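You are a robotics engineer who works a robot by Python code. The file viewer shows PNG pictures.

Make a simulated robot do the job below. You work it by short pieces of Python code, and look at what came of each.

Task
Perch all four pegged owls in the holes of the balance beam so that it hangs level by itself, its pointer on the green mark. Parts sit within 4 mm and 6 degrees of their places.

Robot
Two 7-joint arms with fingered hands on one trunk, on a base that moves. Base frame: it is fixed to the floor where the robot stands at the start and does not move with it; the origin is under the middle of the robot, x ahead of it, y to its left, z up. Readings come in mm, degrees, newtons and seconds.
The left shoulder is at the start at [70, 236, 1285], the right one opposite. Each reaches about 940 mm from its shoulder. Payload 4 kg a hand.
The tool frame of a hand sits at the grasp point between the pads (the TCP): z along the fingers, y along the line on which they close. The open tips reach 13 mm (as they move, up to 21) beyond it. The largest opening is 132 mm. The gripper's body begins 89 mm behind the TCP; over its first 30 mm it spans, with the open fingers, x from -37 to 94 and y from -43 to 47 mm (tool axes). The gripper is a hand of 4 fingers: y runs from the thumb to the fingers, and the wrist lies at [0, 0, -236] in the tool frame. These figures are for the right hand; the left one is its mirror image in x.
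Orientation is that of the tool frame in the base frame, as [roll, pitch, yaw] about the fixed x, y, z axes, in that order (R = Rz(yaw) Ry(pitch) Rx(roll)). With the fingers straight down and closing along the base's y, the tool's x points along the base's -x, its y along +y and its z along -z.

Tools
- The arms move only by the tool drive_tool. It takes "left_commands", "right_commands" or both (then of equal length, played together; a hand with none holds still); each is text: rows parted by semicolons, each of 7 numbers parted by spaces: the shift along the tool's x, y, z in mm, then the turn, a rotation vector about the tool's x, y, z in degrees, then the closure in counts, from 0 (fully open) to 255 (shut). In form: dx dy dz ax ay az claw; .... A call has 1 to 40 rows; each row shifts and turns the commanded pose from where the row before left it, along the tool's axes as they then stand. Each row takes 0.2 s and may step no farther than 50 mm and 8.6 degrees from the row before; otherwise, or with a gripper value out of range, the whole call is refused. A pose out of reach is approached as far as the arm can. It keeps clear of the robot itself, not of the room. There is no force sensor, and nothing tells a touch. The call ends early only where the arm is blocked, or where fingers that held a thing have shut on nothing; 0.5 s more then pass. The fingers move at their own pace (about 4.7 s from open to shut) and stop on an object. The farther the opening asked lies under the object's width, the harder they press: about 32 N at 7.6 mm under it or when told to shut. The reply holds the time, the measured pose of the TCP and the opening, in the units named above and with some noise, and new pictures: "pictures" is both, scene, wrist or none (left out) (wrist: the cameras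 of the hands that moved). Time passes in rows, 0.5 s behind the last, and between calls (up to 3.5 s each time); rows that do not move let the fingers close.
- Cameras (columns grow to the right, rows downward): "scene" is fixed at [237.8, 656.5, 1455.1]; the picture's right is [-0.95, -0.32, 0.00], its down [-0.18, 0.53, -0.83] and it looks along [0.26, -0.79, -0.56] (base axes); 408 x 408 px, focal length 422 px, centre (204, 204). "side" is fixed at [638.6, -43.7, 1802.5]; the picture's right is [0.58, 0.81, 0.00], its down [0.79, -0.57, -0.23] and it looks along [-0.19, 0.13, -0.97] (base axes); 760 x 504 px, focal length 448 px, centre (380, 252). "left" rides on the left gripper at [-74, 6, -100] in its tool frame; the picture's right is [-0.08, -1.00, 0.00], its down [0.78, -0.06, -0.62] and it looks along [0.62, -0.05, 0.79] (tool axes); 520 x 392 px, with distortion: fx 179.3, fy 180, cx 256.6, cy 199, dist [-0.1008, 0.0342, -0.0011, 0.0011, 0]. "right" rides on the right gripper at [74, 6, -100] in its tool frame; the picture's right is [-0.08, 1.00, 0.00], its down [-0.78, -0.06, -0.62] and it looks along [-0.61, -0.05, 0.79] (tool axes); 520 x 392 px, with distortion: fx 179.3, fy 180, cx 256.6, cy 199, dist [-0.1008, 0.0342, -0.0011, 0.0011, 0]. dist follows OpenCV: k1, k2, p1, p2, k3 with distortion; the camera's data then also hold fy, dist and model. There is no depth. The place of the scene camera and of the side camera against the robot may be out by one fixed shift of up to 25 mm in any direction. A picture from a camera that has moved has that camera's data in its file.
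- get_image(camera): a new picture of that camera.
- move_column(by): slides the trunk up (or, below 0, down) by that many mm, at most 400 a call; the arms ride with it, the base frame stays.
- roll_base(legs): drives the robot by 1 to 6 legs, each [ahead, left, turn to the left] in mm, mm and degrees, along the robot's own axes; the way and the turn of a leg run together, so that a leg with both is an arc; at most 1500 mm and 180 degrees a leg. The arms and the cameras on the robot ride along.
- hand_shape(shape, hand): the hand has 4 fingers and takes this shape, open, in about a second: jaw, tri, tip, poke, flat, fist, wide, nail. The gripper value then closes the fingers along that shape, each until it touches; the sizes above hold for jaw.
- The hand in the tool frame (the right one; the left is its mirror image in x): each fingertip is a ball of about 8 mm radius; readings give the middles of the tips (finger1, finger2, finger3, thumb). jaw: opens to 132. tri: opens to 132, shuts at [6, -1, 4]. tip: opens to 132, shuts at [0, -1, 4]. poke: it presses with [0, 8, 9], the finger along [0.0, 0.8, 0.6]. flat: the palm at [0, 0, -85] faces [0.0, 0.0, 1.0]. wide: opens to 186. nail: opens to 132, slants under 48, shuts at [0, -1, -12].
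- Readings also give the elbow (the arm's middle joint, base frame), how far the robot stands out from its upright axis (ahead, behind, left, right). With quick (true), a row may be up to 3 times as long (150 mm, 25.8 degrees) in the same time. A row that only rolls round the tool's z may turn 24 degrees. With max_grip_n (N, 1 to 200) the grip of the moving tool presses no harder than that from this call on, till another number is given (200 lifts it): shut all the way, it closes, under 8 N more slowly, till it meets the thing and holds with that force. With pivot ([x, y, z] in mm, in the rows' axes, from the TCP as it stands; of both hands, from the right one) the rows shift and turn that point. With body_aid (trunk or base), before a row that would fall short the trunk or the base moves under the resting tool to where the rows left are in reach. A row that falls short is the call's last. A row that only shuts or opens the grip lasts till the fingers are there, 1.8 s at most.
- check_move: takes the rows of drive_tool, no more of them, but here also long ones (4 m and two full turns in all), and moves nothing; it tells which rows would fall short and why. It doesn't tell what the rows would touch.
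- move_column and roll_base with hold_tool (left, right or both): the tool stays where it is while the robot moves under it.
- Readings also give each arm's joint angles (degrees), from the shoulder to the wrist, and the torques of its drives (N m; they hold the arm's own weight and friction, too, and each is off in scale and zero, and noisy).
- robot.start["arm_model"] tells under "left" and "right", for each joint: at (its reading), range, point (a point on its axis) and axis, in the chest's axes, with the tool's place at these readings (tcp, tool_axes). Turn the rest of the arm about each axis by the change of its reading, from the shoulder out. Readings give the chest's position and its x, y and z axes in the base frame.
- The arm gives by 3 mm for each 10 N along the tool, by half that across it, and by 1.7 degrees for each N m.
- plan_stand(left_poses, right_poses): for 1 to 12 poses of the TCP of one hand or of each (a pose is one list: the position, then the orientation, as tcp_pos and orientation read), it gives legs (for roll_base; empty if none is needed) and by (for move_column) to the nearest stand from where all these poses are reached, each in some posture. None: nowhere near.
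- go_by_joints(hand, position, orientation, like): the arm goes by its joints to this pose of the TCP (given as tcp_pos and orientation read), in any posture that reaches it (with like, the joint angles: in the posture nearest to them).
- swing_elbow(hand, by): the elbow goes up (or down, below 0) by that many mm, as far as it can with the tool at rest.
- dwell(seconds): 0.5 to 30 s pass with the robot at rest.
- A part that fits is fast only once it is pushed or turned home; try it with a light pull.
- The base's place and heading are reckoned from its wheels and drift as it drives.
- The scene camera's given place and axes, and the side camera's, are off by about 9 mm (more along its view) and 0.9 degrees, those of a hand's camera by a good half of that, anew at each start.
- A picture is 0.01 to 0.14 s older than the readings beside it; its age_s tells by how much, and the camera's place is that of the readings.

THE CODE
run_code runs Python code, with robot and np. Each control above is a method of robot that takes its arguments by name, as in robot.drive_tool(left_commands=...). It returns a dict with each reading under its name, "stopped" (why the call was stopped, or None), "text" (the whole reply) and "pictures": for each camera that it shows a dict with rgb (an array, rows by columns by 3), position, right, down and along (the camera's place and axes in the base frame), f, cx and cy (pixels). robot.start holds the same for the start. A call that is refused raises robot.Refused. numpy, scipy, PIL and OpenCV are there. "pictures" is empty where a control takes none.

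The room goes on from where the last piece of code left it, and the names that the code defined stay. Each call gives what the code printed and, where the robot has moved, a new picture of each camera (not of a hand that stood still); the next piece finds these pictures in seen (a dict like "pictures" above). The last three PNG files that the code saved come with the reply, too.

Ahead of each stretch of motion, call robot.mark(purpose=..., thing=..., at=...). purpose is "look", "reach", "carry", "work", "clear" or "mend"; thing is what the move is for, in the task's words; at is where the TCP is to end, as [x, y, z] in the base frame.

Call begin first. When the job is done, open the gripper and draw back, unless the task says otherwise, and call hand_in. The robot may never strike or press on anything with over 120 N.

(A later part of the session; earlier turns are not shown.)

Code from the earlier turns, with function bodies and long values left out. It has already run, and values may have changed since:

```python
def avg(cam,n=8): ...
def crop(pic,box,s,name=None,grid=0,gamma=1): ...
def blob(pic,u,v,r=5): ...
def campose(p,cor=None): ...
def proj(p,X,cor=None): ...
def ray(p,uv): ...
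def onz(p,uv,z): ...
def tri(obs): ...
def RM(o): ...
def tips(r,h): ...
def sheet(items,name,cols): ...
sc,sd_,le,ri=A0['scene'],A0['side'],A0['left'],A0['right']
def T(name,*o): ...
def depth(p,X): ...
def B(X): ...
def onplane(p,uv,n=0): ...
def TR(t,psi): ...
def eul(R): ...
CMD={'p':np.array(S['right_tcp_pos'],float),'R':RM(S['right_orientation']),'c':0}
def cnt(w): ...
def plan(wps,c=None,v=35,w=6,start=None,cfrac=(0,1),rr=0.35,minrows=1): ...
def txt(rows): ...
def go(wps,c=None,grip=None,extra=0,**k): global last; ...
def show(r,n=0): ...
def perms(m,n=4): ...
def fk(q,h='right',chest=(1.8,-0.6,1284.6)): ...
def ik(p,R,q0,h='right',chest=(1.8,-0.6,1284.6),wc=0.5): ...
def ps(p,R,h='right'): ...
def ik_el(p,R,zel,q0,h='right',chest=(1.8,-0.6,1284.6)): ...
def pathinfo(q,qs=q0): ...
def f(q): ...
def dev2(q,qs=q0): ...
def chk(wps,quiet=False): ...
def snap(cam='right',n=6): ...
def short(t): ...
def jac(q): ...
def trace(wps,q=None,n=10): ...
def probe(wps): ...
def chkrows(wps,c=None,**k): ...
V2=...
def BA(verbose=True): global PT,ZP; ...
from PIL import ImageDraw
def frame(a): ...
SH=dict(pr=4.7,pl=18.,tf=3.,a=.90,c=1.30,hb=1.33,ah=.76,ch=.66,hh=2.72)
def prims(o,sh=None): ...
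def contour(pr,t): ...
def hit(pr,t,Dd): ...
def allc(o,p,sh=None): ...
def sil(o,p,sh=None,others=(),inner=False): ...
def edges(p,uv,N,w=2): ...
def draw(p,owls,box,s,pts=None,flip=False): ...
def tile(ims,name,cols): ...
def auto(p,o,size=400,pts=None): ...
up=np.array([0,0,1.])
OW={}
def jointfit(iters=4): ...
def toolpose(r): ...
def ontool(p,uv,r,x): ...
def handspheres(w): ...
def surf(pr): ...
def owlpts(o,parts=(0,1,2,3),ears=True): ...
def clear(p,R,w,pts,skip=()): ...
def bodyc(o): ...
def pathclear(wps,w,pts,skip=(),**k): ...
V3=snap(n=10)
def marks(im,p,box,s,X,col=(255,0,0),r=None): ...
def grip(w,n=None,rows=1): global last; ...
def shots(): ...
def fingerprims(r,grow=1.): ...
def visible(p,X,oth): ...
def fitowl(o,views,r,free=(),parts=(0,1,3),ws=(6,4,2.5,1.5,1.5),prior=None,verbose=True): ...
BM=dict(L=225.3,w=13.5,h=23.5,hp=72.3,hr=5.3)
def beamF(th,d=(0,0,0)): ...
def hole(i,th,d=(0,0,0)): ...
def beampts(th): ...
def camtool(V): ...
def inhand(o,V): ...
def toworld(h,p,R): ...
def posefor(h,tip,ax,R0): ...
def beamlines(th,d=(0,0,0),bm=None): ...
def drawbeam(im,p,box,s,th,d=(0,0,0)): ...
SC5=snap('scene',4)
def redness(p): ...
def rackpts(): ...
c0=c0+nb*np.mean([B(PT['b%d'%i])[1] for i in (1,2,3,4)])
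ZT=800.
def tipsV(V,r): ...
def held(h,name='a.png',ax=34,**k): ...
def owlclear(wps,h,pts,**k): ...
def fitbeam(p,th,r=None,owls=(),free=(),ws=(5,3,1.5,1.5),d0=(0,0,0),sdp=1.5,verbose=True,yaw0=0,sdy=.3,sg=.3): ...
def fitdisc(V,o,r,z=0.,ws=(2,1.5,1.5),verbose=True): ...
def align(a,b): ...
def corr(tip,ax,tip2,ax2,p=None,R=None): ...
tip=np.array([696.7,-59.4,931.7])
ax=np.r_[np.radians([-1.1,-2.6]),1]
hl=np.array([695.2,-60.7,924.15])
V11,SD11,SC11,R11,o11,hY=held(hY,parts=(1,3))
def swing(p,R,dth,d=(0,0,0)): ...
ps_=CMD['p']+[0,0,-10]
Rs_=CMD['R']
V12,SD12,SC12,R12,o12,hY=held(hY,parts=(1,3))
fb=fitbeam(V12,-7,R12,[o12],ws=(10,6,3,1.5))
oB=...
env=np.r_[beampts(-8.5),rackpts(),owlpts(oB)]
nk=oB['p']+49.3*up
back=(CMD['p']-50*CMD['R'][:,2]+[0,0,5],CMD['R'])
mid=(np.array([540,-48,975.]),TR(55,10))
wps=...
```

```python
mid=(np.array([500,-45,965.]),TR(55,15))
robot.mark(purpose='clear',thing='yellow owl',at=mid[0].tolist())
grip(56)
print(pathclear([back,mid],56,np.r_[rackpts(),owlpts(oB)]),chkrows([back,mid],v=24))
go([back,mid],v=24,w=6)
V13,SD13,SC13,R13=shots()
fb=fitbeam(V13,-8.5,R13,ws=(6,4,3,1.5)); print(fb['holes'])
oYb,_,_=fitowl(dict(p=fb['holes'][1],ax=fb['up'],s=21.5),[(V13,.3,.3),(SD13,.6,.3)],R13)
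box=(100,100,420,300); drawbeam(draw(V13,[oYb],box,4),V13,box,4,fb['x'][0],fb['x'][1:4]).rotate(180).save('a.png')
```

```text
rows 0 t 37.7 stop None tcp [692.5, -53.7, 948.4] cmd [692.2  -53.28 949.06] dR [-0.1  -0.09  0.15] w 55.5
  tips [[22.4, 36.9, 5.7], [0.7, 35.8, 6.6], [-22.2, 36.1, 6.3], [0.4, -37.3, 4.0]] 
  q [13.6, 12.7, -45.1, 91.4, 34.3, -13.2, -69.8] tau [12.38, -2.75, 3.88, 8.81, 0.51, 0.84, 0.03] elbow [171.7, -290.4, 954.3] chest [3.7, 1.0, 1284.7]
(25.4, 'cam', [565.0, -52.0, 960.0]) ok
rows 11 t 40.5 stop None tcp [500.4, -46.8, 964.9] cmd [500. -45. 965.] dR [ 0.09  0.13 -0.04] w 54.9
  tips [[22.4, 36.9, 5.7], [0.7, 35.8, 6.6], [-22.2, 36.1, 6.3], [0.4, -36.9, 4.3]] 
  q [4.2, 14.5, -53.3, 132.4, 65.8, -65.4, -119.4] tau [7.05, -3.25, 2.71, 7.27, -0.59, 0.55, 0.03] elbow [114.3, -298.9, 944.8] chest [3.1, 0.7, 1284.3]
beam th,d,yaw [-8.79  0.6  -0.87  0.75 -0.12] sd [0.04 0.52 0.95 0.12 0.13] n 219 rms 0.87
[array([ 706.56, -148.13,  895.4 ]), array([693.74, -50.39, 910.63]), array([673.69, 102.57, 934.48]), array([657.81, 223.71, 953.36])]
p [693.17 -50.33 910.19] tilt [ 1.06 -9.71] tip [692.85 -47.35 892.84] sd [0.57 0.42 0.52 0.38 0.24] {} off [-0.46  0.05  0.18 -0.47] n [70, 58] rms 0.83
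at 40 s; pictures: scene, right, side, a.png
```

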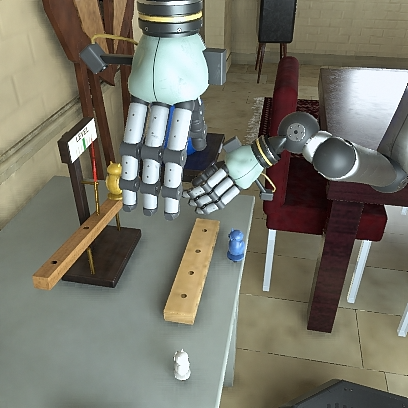

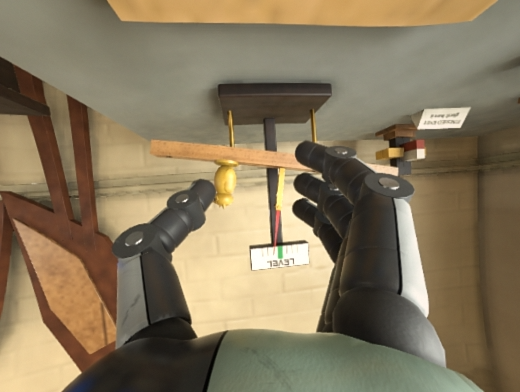

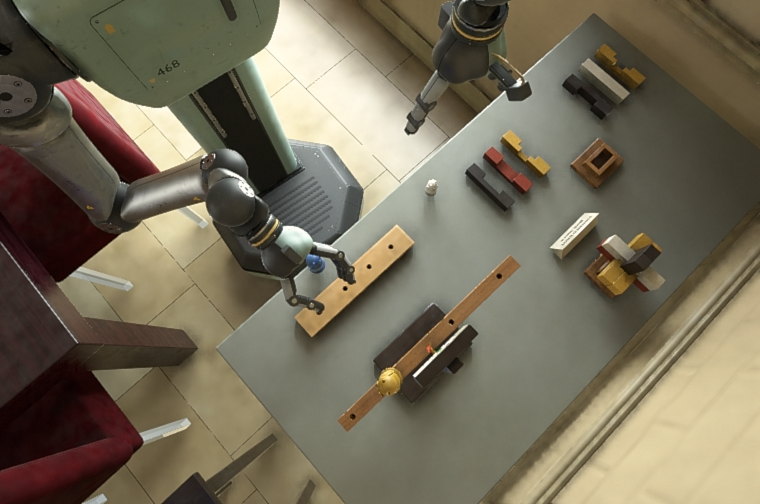

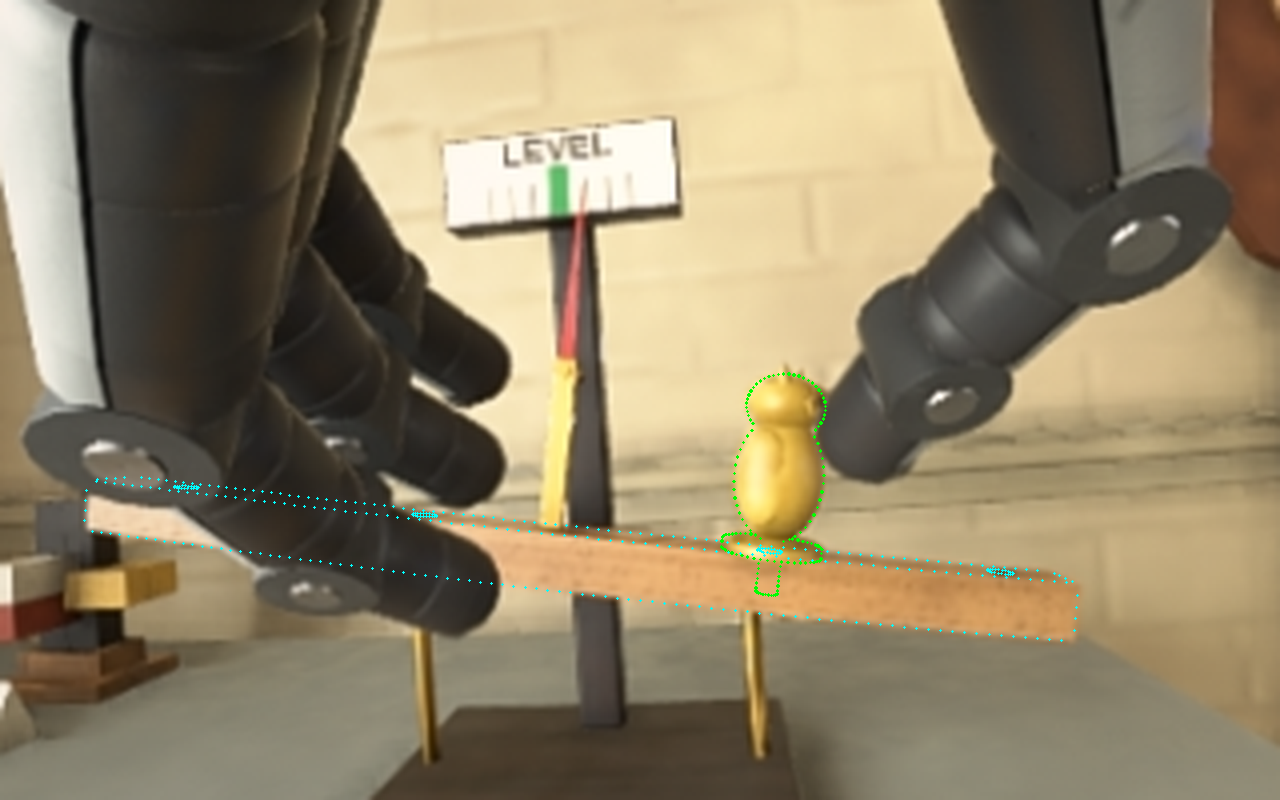

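```python
R=TR(52,15); g=nk-R@[0,0,4]
robot.mark(purpose='reach',thing='blue owl',at=g.round(0).tolist())
wps=[(g+[8,2,48],R)]
print(chkrows(wps+[(g,R)]))
last=robot.hand_shape(shape='tip',hand='right'); CMD['c']=0; show(last)
go(wps,cnt(48),cfrac=(0,.05),minrows=13)
V14,SD14,SC14,R14=shots()
o14,_,E=fitowl(oB,[(V14,.3,.001)],None,free=('s',),ws=(4,2,1.5,1.5),prior=lambda o,s:np.r_[np.degrees(o['ax'][:2])/.1,(o['p'][2]-s['pl']-ZT)/.5])
box=(170,60,340,240); marks(draw(V14,[o14],box,5),V14,box,5,tipsV(V14,R14),r=8).save('a.png')
crop(SD14,(250,190,370,300),8,'b.png')
```

```text
ok
rows 0 t 41.4 stop None tcp [500.6, -46.8, 965.0] cmd [500. -45. 965.] dR [ 0.14  0.14 -0.05] w 127.1
  tips [[22.7, 100.4, -10.3], [0.2, 74.2, 5.1], [-22.8, 99.4, -8.5], [-0.6, -70.8, 4.5]] 
  q [4.2, 14.5, -53.2, 132.4, 65.7, -65.4, -119.2] tau [6.69, -2.91, 2.32, 7.2, -0.57, 0.54, 0.05] elbow [114.3, -298.9, 944.8] chest [3.1, 0.5, 1284.3]
rows 13 t 46.9 stop None tcp [413.0, -41.1, 917.1] cmd [413.01 -40.52 917.15] dR [-0.11  0.18  0.02] w 48.3
  tips [[22.9, 102.8, -13.6], [0.0, 30.1, 4.5], [-23.1, 99.9, -10.8], [-0.1, -34.2, 2.5]] 
  q [84.2, 25.9, -134.5, 138.5, 1.9, -88.8, 28.8] tau [14.03, 0.31, 7.06, 4.91, 0.85, -0.37, 0.03] elbow [383.6, -367.4, 1232.0] chest [2.8, -0.9, 1284.2]
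p [408.7  -40.96 817.15] tilt [-0.03  0.09] tip [408.71 -40.99 799.55] sd [0.54 0.13 0.48 0.1  0.07 0.09] {'s': 18.757} off [-0. -0.] n [80] rms 0.91
at 47 s; pictures: scene, right, side, a.png, b.png
```

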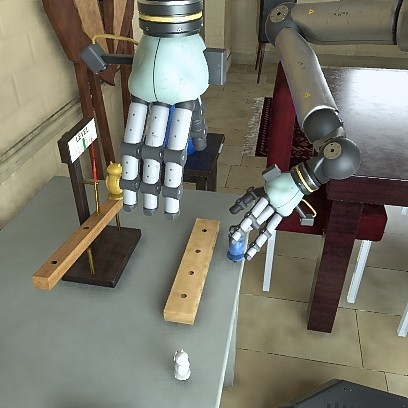

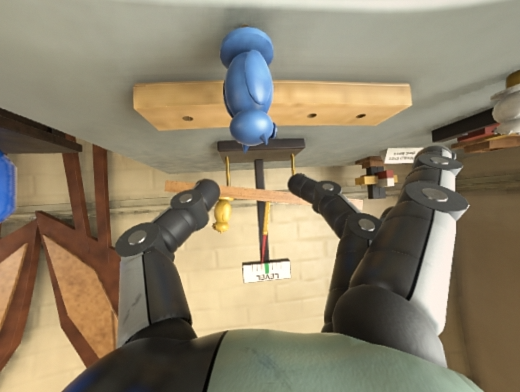

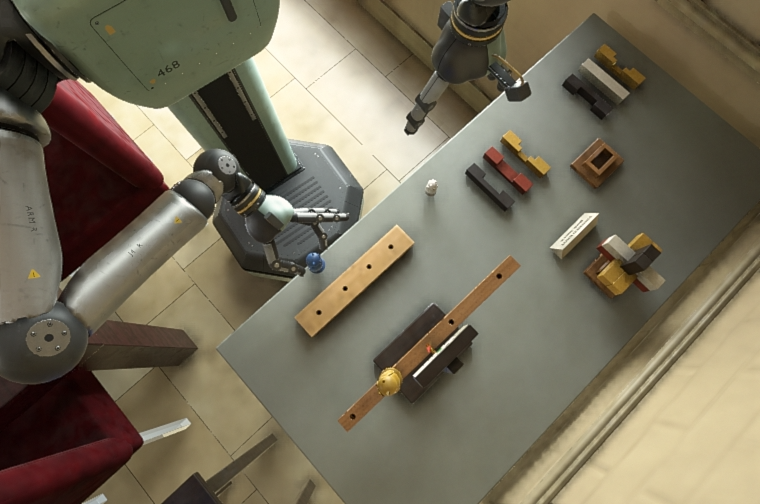

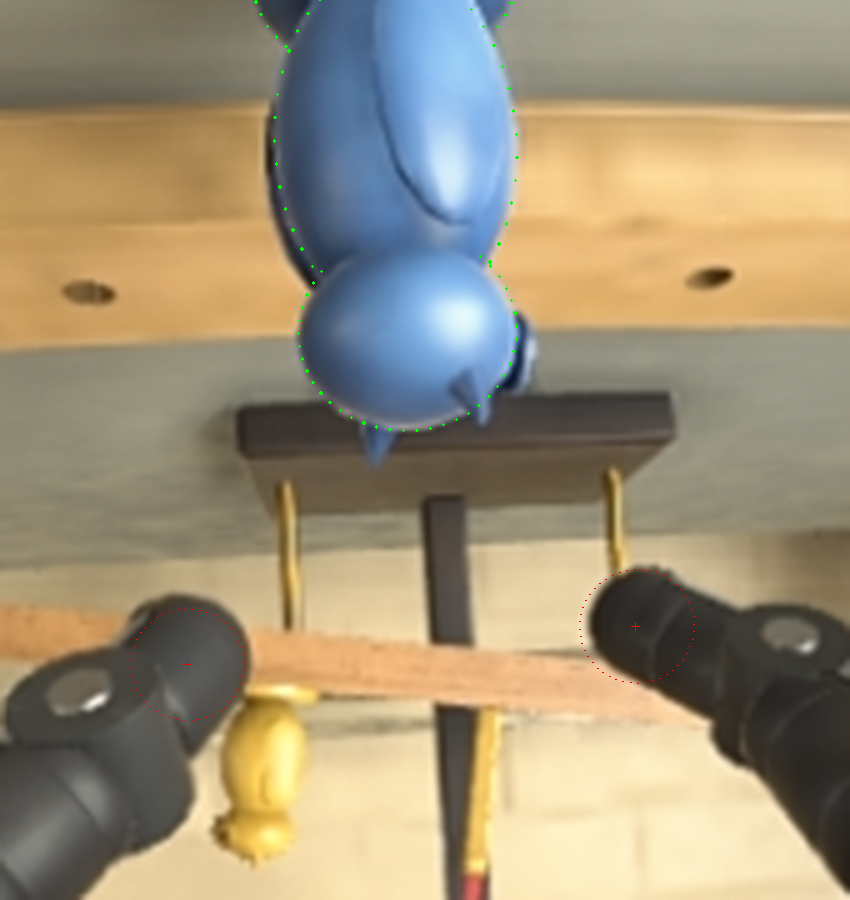

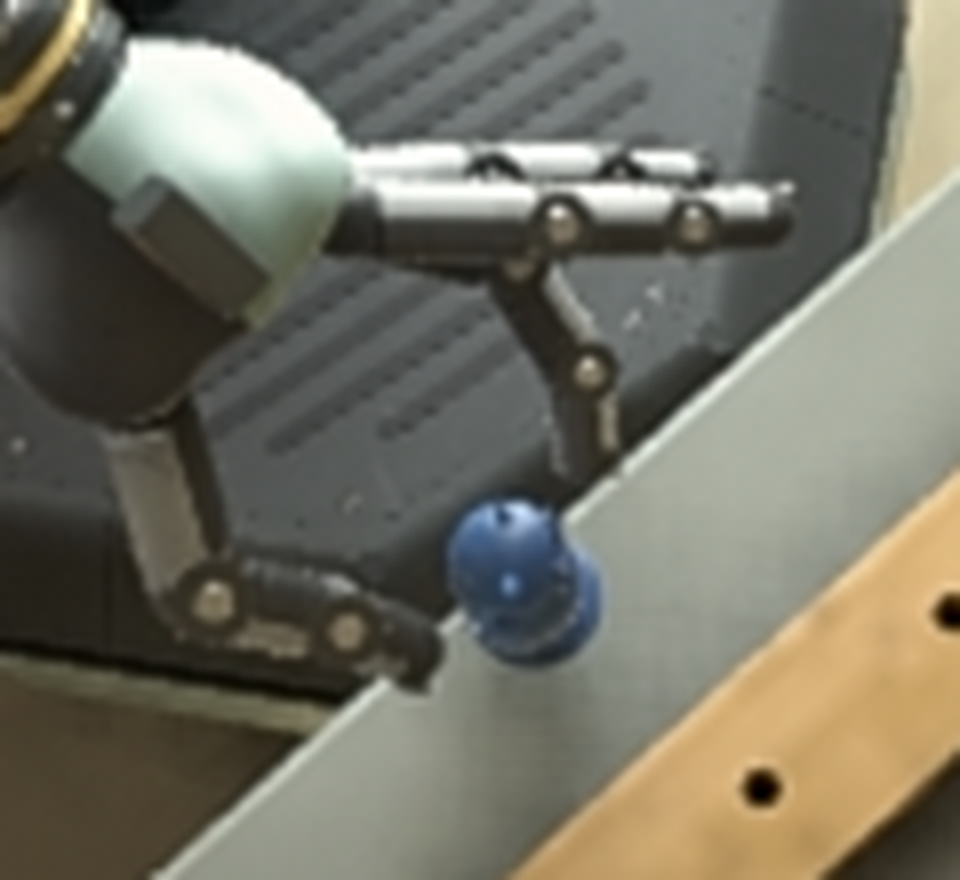

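```python
_hs=handspheres
TIP=True
def handspheres(w):
    Sx,lab=_hs(w)
    if TIP:
        keep=[i for i,l in enumerate(lab) if l[:2] not in('f1','f3')]; Sx=list(Sx[keep]); lab=[lab[i] for i in keep]
        for n,x in (('f1',23),('f3',-23)):
            for s in np.linspace(0,1,14): Sx.append([x,27+76*s,-90.7+78*s,11-2.5*s]); lab.append(n+'c')
    return np.array(Sx),lab
oB=dict(p=o14['p'].copy(),ax=up,s=18.72); oB['p'][2]=817.4
PINT=np.array([0,-.5,4.]); R=TR(52,15); g=oB['p']+49.2*up-R@PINT-(camtool(V14)[0]-CMD['p'])*.7; print(g,camtool(V14)[0]-CMD['p'])
h4,u4=hole(4,-8.8)
for psi in (15,25,35):
    R4_=align(up,u4)@TR(52,psi)
    print(psi,short(chk([(g,R),(g+[25,0,35],R),([560,130,1020],R4_),(h4+90*u4,R4_),(h4+45*u4,R4_),(hole(4,0)[0]+45*up,TR(52,psi)),swing(hole(4,0)[0]+45*up,TR(52,psi),8)],True)))
go([(g,R)],v=12,extra=1)
V15,SD15,SC15,R15=shots()
o15,_,E=fitowl(oB,[(V15,.3,.001)],R15,free=('s',),ws=(4,2,1.5,1.5),prior=lambda o,s:np.r_[np.degrees(o['ax'][:2])/.2,(o['p']-oB['p'])/.7,(o['s']-18.72)/.06]); hB=inhand(o15,V15); print(hB['p']+49.2*hB['ax'])
box=(170,70,340,240); marks(draw(V15,[o15],box,5),V15,box,5,tipsV(V15,R15),r=8).save('a.png')
box=(285,230,345,290); marks(draw(SD15,[o15],box,14),SD15,box,14,tipsV(V15,R15),r=8).save('b.png')
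```

```text
[405.54 -41.38 869.49] [-0.02  0.13 -0.6 ]
15 ok
25 ok
35 ok
rows 8 t 48.8 stop None tcp [405.1, -41.0, 871.2] cmd [405.54 -41.38 869.49] dR [-0.05  0.19  0.  ] w 48.3
  tips [[22.9, 102.8, -13.6], [0.0, 30.1, 4.5], [-23.1, 99.9, -10.8], [-0.1, -34.2, 2.5]] 
  q [82.5, 18.7, -137.2, 132.5, -17.2, -88.9, 53.2] tau [14.46, -0.22, 6.4, 3.94, 0.57, -0.4, -0.01] elbow [400.4, -326.9, 1220.1] chest [2.6, 1.6, 1285.7]
p [409.2  -40.98 816.49] tilt [-0.05  0.08] tip [409.21 -41.   798.89] sd [0.34 0.09 0.16 0.17 0.1  0.05] {'s': 18.745} off [-0. -0.] n [94] rms 0.99
[ 0.15 -0.48  4.94]
at 49 s; pictures: scene, right, side, a.png, b.png
```

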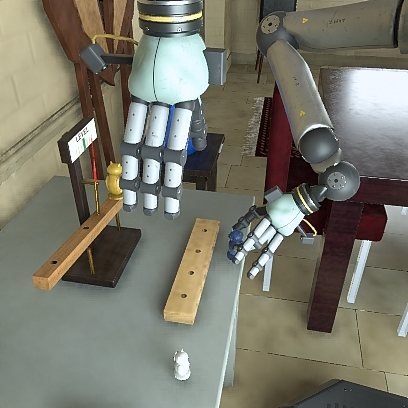

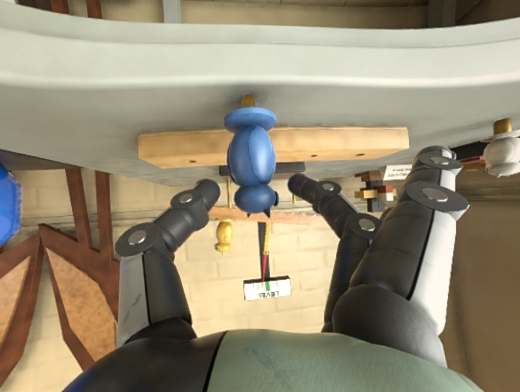

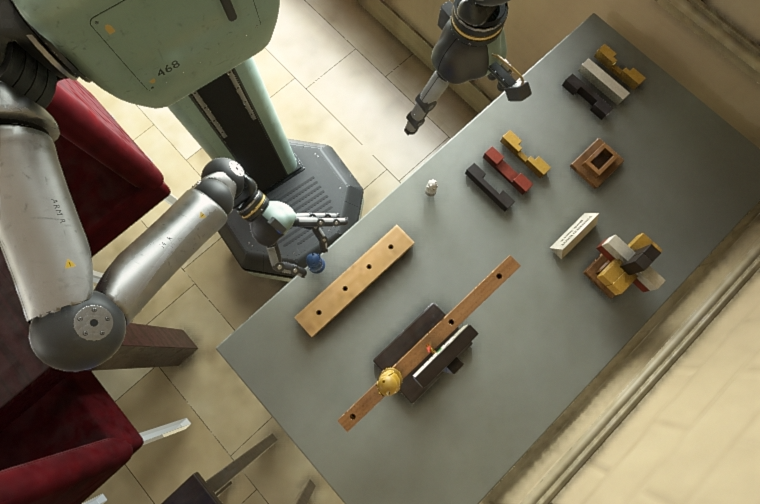

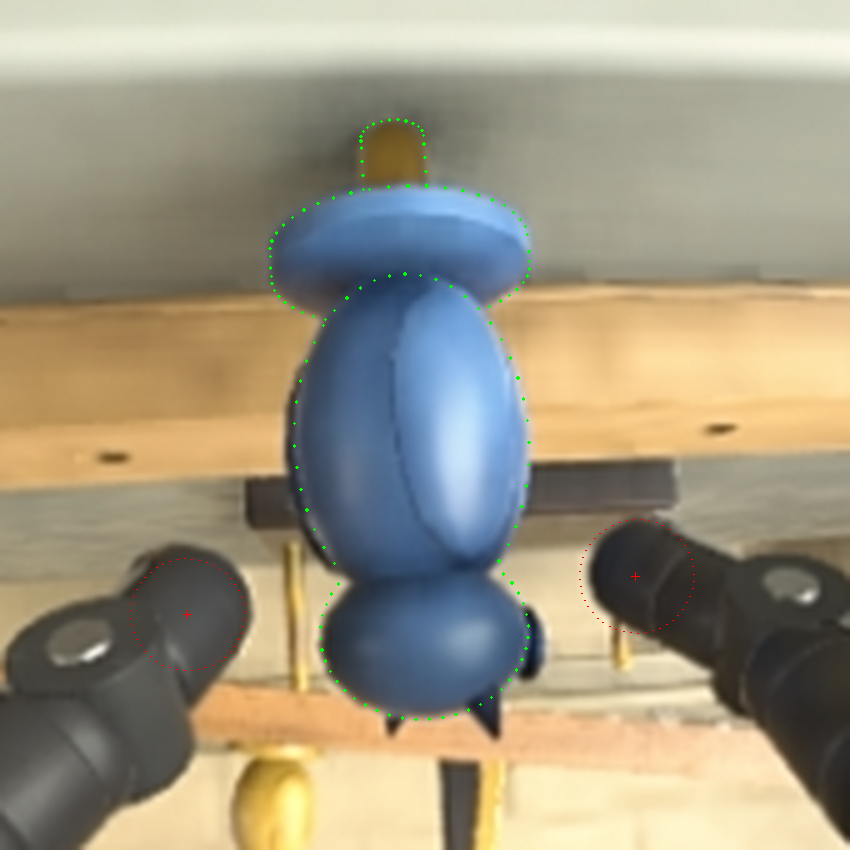

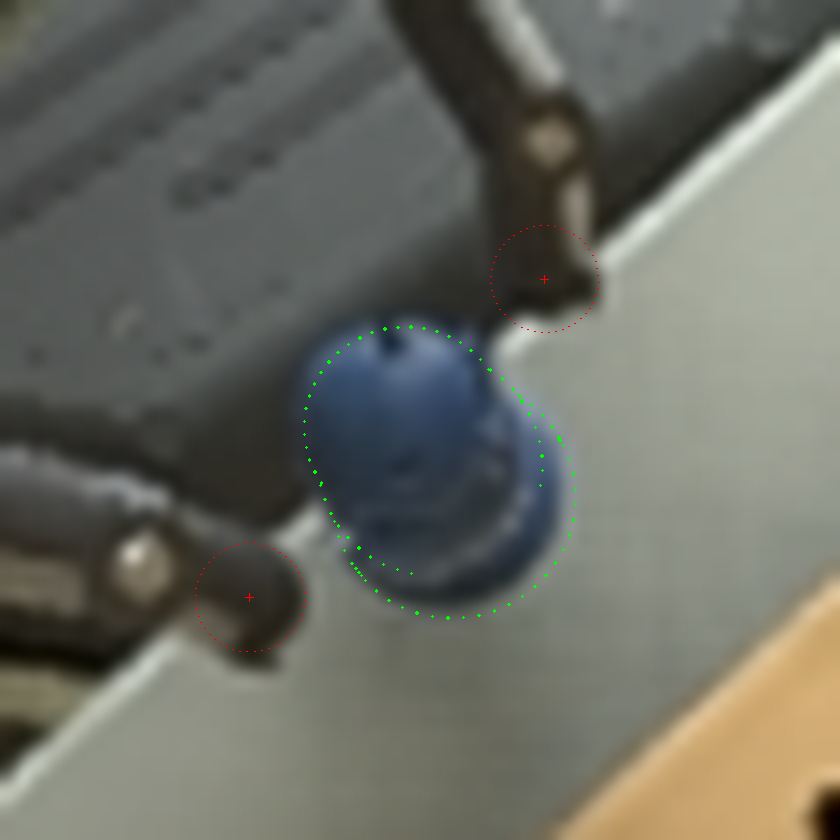

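```python
grip(0,3,rows=2)
V16,SD16,SC16,R16,o16,hB=held(hB,ax=49.2)
def contacts(h,r,idx=(1,3)):
    for i in idx:
        d=np.array(r['right_fingertips'][i])-h['p']; a=d@h['ax']; e=np.cross([0,1,0],h['ax']); print('  tip',i,'axial %.1f radial %.1f across %.1f'%(a,np.linalg.norm(d-a*h['ax']),d@e))
contacts(hB,R16)
```

```text
rows 0 t 50.8 stop None tcp [405.2, -41.0, 871.0] cmd [405.54 -41.38 869.49] dR [-0.05  0.19  0.1 ] w 19.9
  tips [[22.4, 93.8, -3.5], [0.1, 17.0, 4.1], [-21.8, 96.1, -6.0], [-0.2, -21.7, 3.8]] 
  q [82.5, 18.7, -137.2, 132.4, -17.1, -88.8, 53.1] tau [15.13, -0.82, 6.61, 4.4, 0.58, -0.67, 0.01] elbow [399.1, -327.1, 1219.7] chest [2.7, 1.6, 1285.7]
p [409.85 -41.38 816.44] tilt [-1.06  0.14] tip [410.18 -41.42 798.84] sd [0.17 0.06 0.07 0.31 0.14] {} off [-0. -0.] n [76] rms 0.86
in hand [38.56 -1.28 35.52] [-77.7    0.89 -62.95] pinch [ 0.33 -0.84  4.55] turn 1.04
  tip 1 axial 49.8 radial 17.8 across -0.2
  tip 3 axial 49.9 radial 20.9 across -0.2
at 51 s; pictures: scene, right, side, a.png
```

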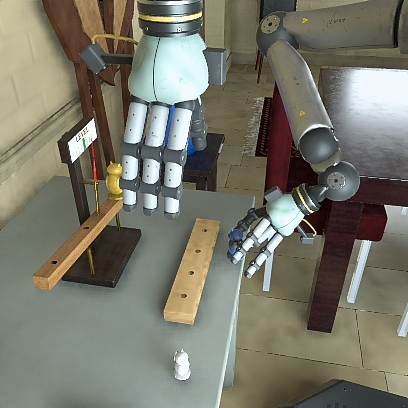

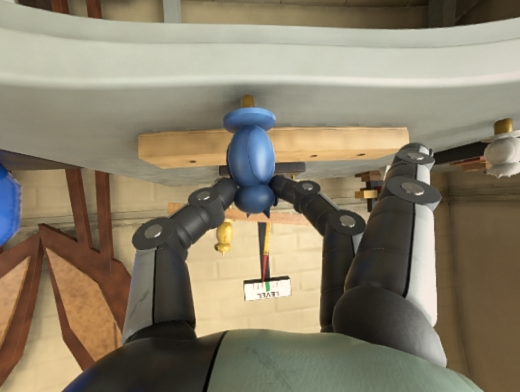

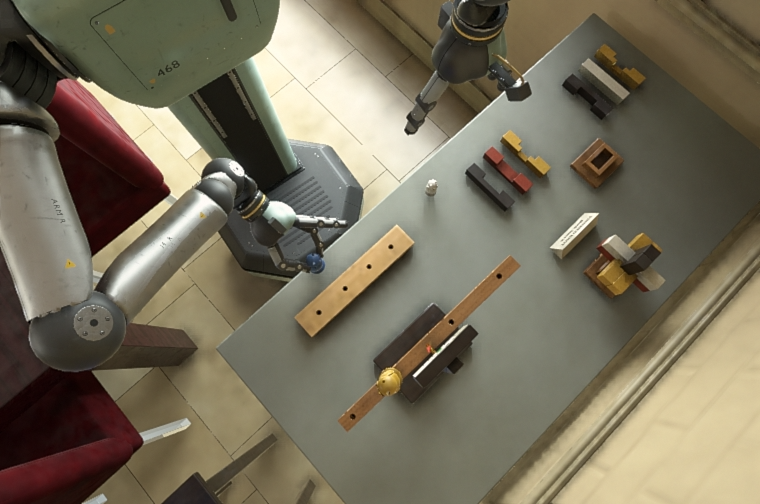

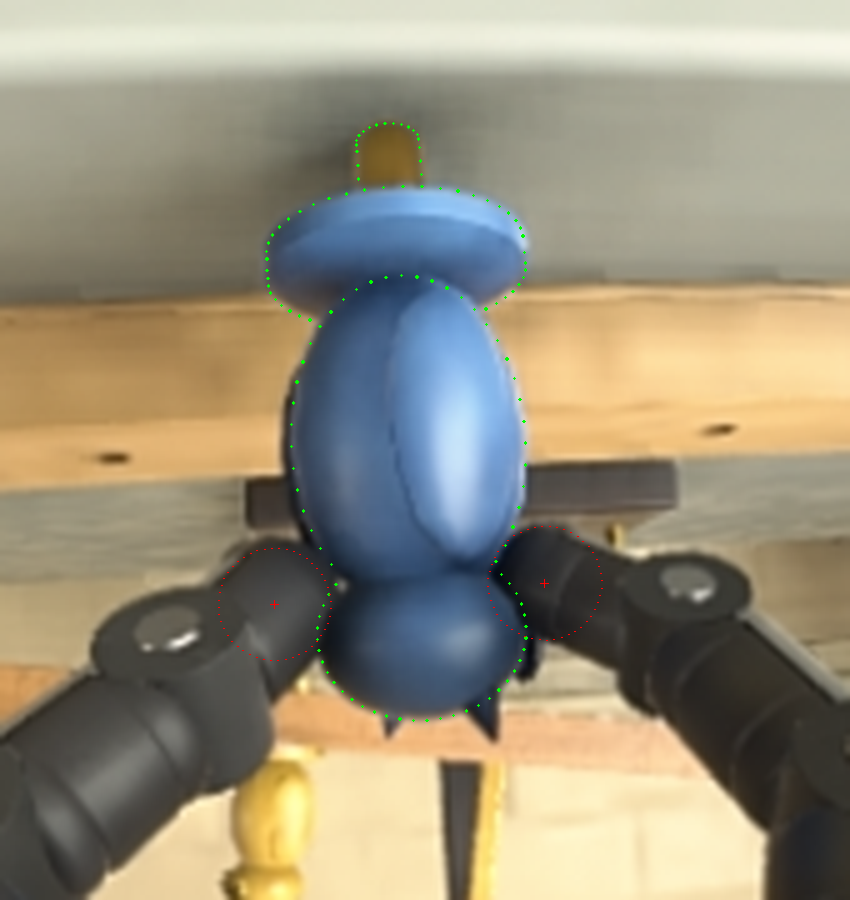

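```python
pB,RB=posefor(hB,h4-SH['pl']*u4,u4,TR(52,25)); print(pB)
robot.mark(purpose='carry',thing='blue owl',at=pB.round(0).tolist())
go([(CMD['p']+[1,0,5],CMD['R']),(CMD['p']+[16,8,12],CMD['R'])],v=6,grip=3)
V17,SD17,SC17,R17,o17,hB=held(hB,ax=49.2); contacts(hB,R17)
```

```text
[ 654.28  216.57 1004.34]
rows 7 t 52.6 stop None tcp [422.0, -34.3, 882.3] cmd [421.54 -33.38 881.49] dR [-0.05  0.19  0.  ] w 19.8
  tips [[23.1, 90.4, -2.9], [0.1, 17.0, 4.1], [-23.1, 91.1, -3.0], [-0.2, -21.7, 3.8]] 
  q [79.7, 23.8, -129.5, 132.2, -21.1, -86.6, 48.5] tau [16.25, -0.72, 7.01, 4.45, 0.6, -0.64, 0.03] elbow [387.6, -354.1, 1208.0] chest [4.5, 0.7, 1284.4]
p [426.78 -35.3  830.52] tilt [-0.97  0.88] tip [427.08 -35.57 812.93] sd [0.17 0.06 0.08 0.33 0.14] {} off [-0. -0.] n [77] rms 0.88
in hand [38.68 -2.   35.15] [-78.02   2.13 -62.52] pinch [ 0.3  -0.96  4.39] turn 0.77
  tip 1 axial 49.9 radial 17.9 across -0.1
  tip 3 axial 49.5 radial 20.8 across -0.1
at 53 s; pictures: scene, right, side, a.png
```

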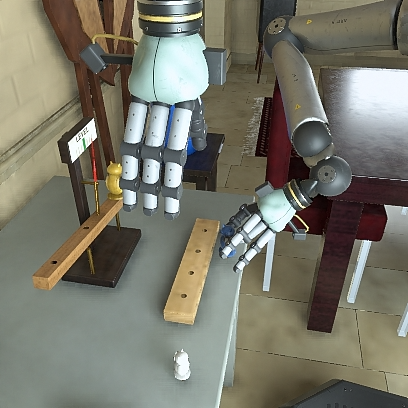

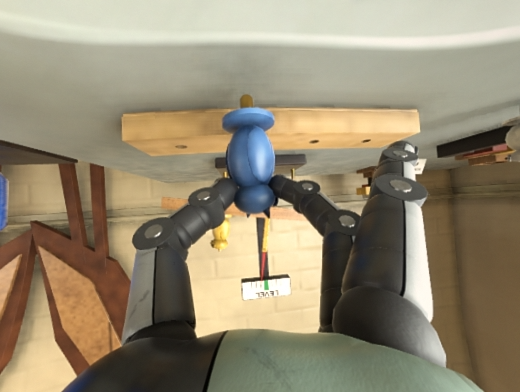

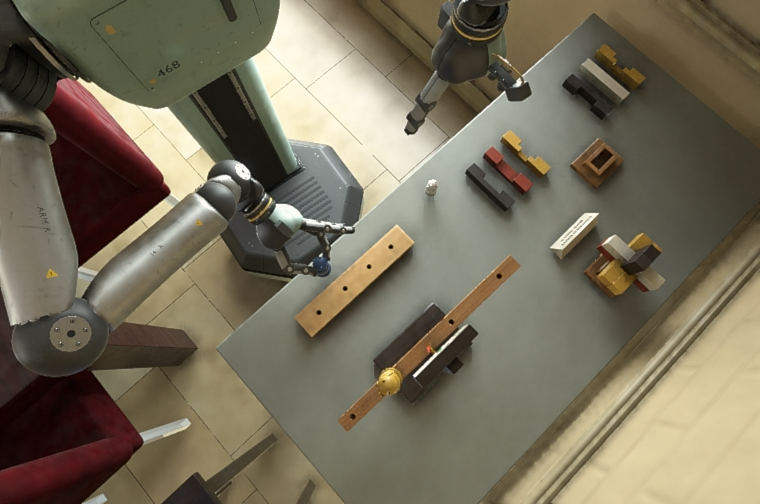

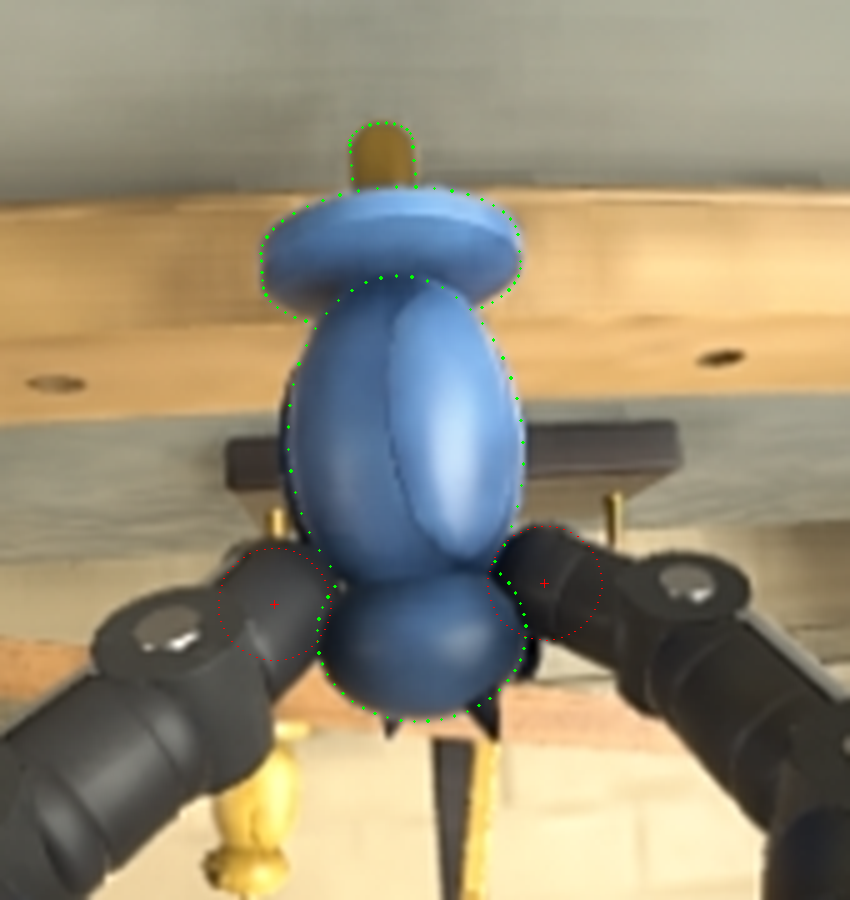

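```python
h4,u4=hole(4,-8.8,(.4,0,.5))
env=np.r_[beampts(-8.8),rackpts(),owlpts(oYb),owlpts(OW['W'])]
for psi in (12,16,20):
    p1,RB=posefor(hB,h4+11*u4,u4,TR(52,psi))
    wps=[(CMD['p']+[14,10,45],CMD['R']),(p1+[-70,-50,8],RB),(p1+10*u4+[-4,0,0],RB),(p1,RB)]
    seat=p1-28*u4
    a=chkrows(wps+[(seat,RB),swing(seat,RB,8),swing(seat,RB,16)],v=26); cl=pathclear(wps,22,env); oc=owlclear(wps,hB,env); print(psi,a,cl,oc)
    if a=='ok': break
if a=='ok' and cl[0]>8 and oc[0]>8:
    go(wps,v=24,w=5,grip=3,extra=1)
    V18,SD18,SC18,R18,o18,hB=held(hB,ax=49.2); contacts(hB,R18)
    fb=fitbeam(V18,-8.8,R18,[o18]); tip=o18['p']-SH['pl']*o18['ax']; print(fb['holes'][3],'tip-hole (s,n,up)',(tip-fb['holes'][3])@beamF(fb['x'][0])[1])
    def drawX(im,p,box,s,X):
        dr=ImageDraw.Draw(im)
        for u,v in (proj(p,X)-box[:2])*s: dr.ellipse([u-1,v-1,u+1,v+1],fill=(0,255,255))
        return im
    box=(180,55,320,145); drawX(draw(V18,[o18],box,8),V18,box,8,fb['X']).save('b.png')
    box=(465,240,535,310); drawbeam(draw(SD18,[o18],box,12),SD18,box,12,-8.8).save('c.png')
```

```text
12 ok (56.5, 't3', [422.0, -33.0, 883.0]) (11.5, [655.0, 213.0, 1033.0])
rows 21 t 57.4 stop None tcp [655.4, 213.4, 1032.0] cmd [ 655.26  213.11 1033.1 ] dR [-0.04  0.19  0.14] w 19.9
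  tips [[23.1, 90.4, -2.9], [0.1, 17.0, 4.1], [-23.1, 91.1, -3.0], [-0.2, -21.7, 3.8]] 
  q [48.9, -6.9, -58.8, 83.5, -10.7, -74.5, -20.9] tau [18.79, -9.47, 7.4, 7.29, 1.03, 0.46, 0.11] elbow [335.6, -167.8, 1073.6] chest [4.7, 2.5, 1284.6]
p [658.07 221.99 979.55] tilt [ 1.45 -8.34] tip [657.63 224.55 962.14] sd [0.19 0.06 0.08 0.33 0.13] {} off [-0. -0.] n [78] rms 0.89
in hand [38.62 -2.59 35.03] [-78.33   2.74 -62.1 ] pinch [ 0.08 -1.25  4.48] turn 0.46
  tip 1 axial 49.9 radial 18.2 across -0.3
  tip 3 axial 49.3 radial 20.5 across -0.4
beam th,d,yaw [-8.92  0.98  1.01  0.78 -0.2 ] sd [0.07 0.1  0.34 0.16 0.09] n 161 rms 0.47
[657.66 225.84 953.83] tip-hole (s,n,up) [ 0.03 -0.2   8.41]
at 57 s; pictures: scene, right, side, a.png, b.png, c.png
```

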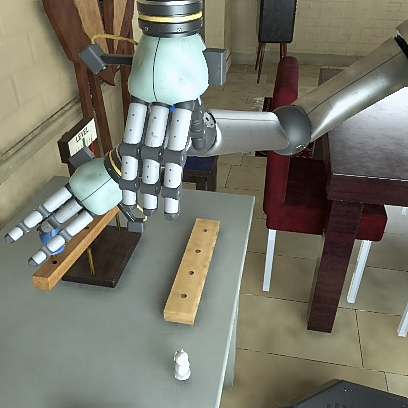

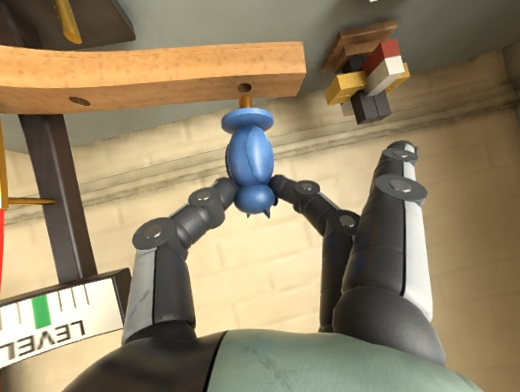

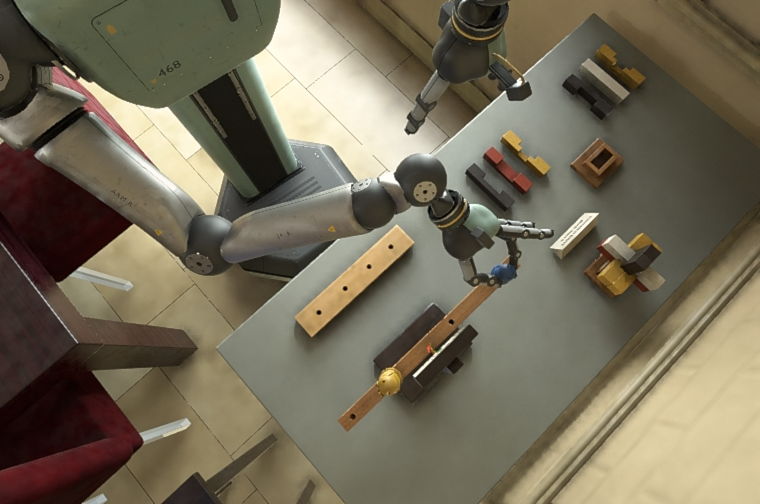

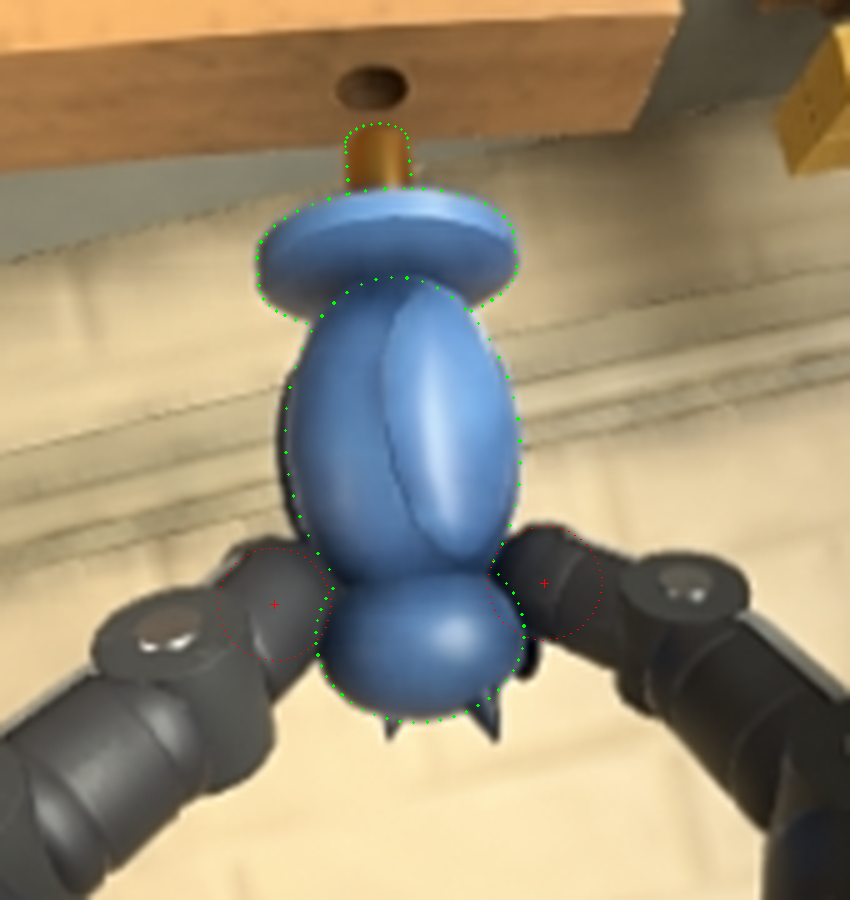

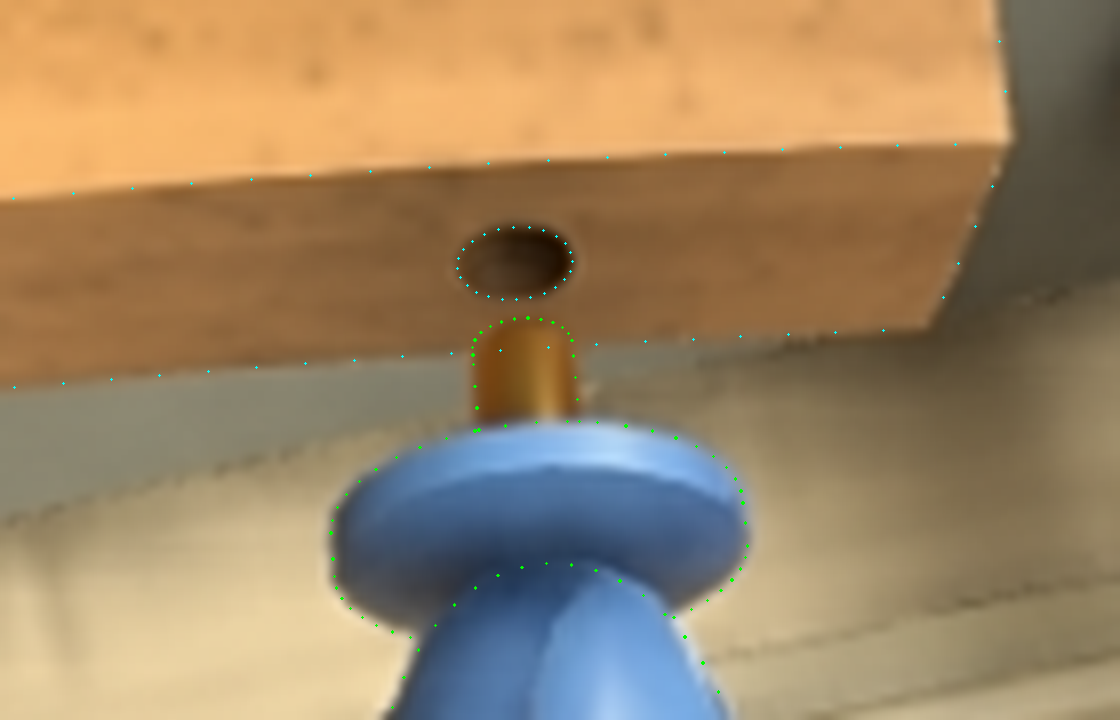

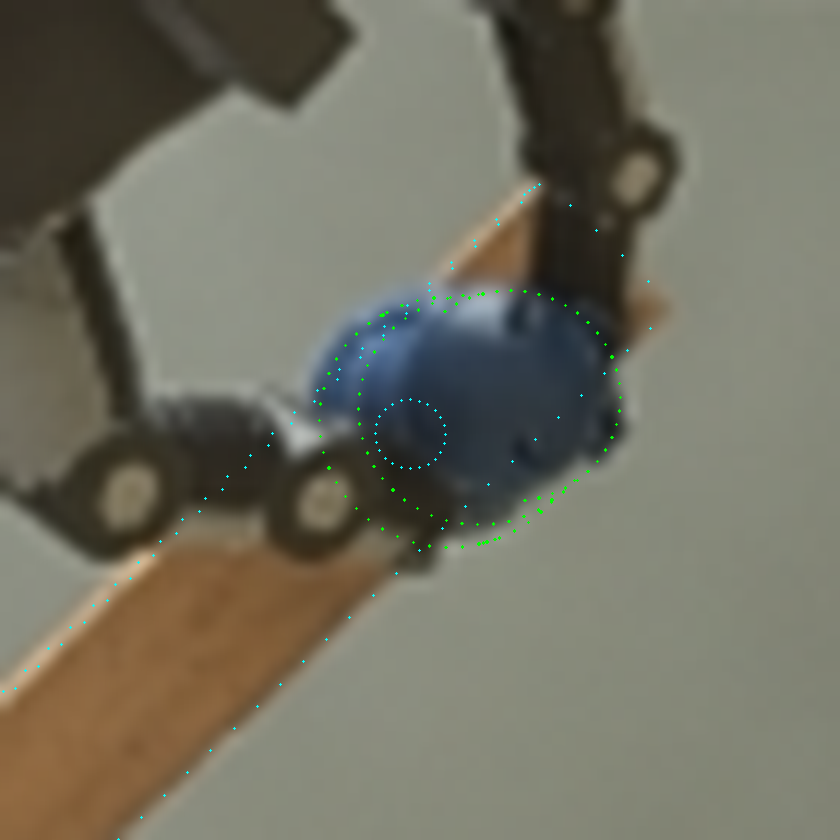

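```python
F=beamF(fb['x'][0])[1]
wps=[(CMD['p']+F@[0.1,1.0,-4],CMD['R']),(CMD['p']+F@[0.1,1.0,-24],CMD['R'])]
go(wps,v=4.5,grip=3)
def look(h,i,th,ax,owls=(),box=(180,55,320,145),**k):
    V,SD,SC,r,o,h2=held(h,ax=ax,**k); contacts(h2,r)
    fb=fitbeam(V,th,r,[o]+list(owls),ws=(8,5,3,1.5,1.5)); tip=o['p']-SH['pl']*o['ax']; F=beamF(fb['x'][0])[1]; print(fb['holes'][i-1],'tip-hole (s,n,up)',(tip-fb['holes'][i-1])@F,'lean',np.degrees(o['ax']@F)[:2])
    drawX(draw(V,[o],box,8),V,box,8,fb['X']).save('b.png')
    return V,SD,SC,r,o,h2,fb
V19,SD19,SC19,R19,o19,hB,fb=look(hB,4,-8.8,49.2,parts=(1,3))
```

```text
rows 8 t 59.2 stop None tcp [655.4, 216.4, 1008.6] cmd [ 655.74  217.03 1009.41] dR [0.02 0.19 0.22] w 19.9
  tips [[23.1, 90.4, -2.9], [0.1, 17.0, 4.1], [-23.1, 91.1, -3.0], [-0.2, -21.7, 3.8]] 
  q [48.8, -6.1, -61.9, 81.9, -8.8, -72.1, -19.7] tau [19.24, -9.12, 7.51, 6.92, 1.15, 0.54, 0.04] elbow [335.0, -170.5, 1070.1] chest [4.6, 2.5, 1284.6]
p [657.28 223.99 956.84] tilt [ 1.76 -8.8 ] tip [656.74 226.69 939.46] sd [0.23 0.08 0.08 0.35 0.17] {} off [-0. -0.] n [59] rms 0.74
in hand [38.51 -2.07 35.26] [-78.55   1.8  -61.86] pinch [-0.14 -1.19  4.83] turn 0.57
  tip 1 axial 49.8 radial 18.2 across -0.7
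  tip 3 axial 49.5 radial 20.5 across -0.8
beam th,d,yaw [-8.91  0.55  0.3   0.   -0.18] sd [0.08 0.11 0.51 0.19 0.14] n 136 rms 0.44
[657.21 225.17 953.01] tip-hole (s,n,up) [ -0.55  -0.27 -13.63] lean [-0.08  0.58]
at 59 s; pictures: scene, right, side, a.png, b.png
```

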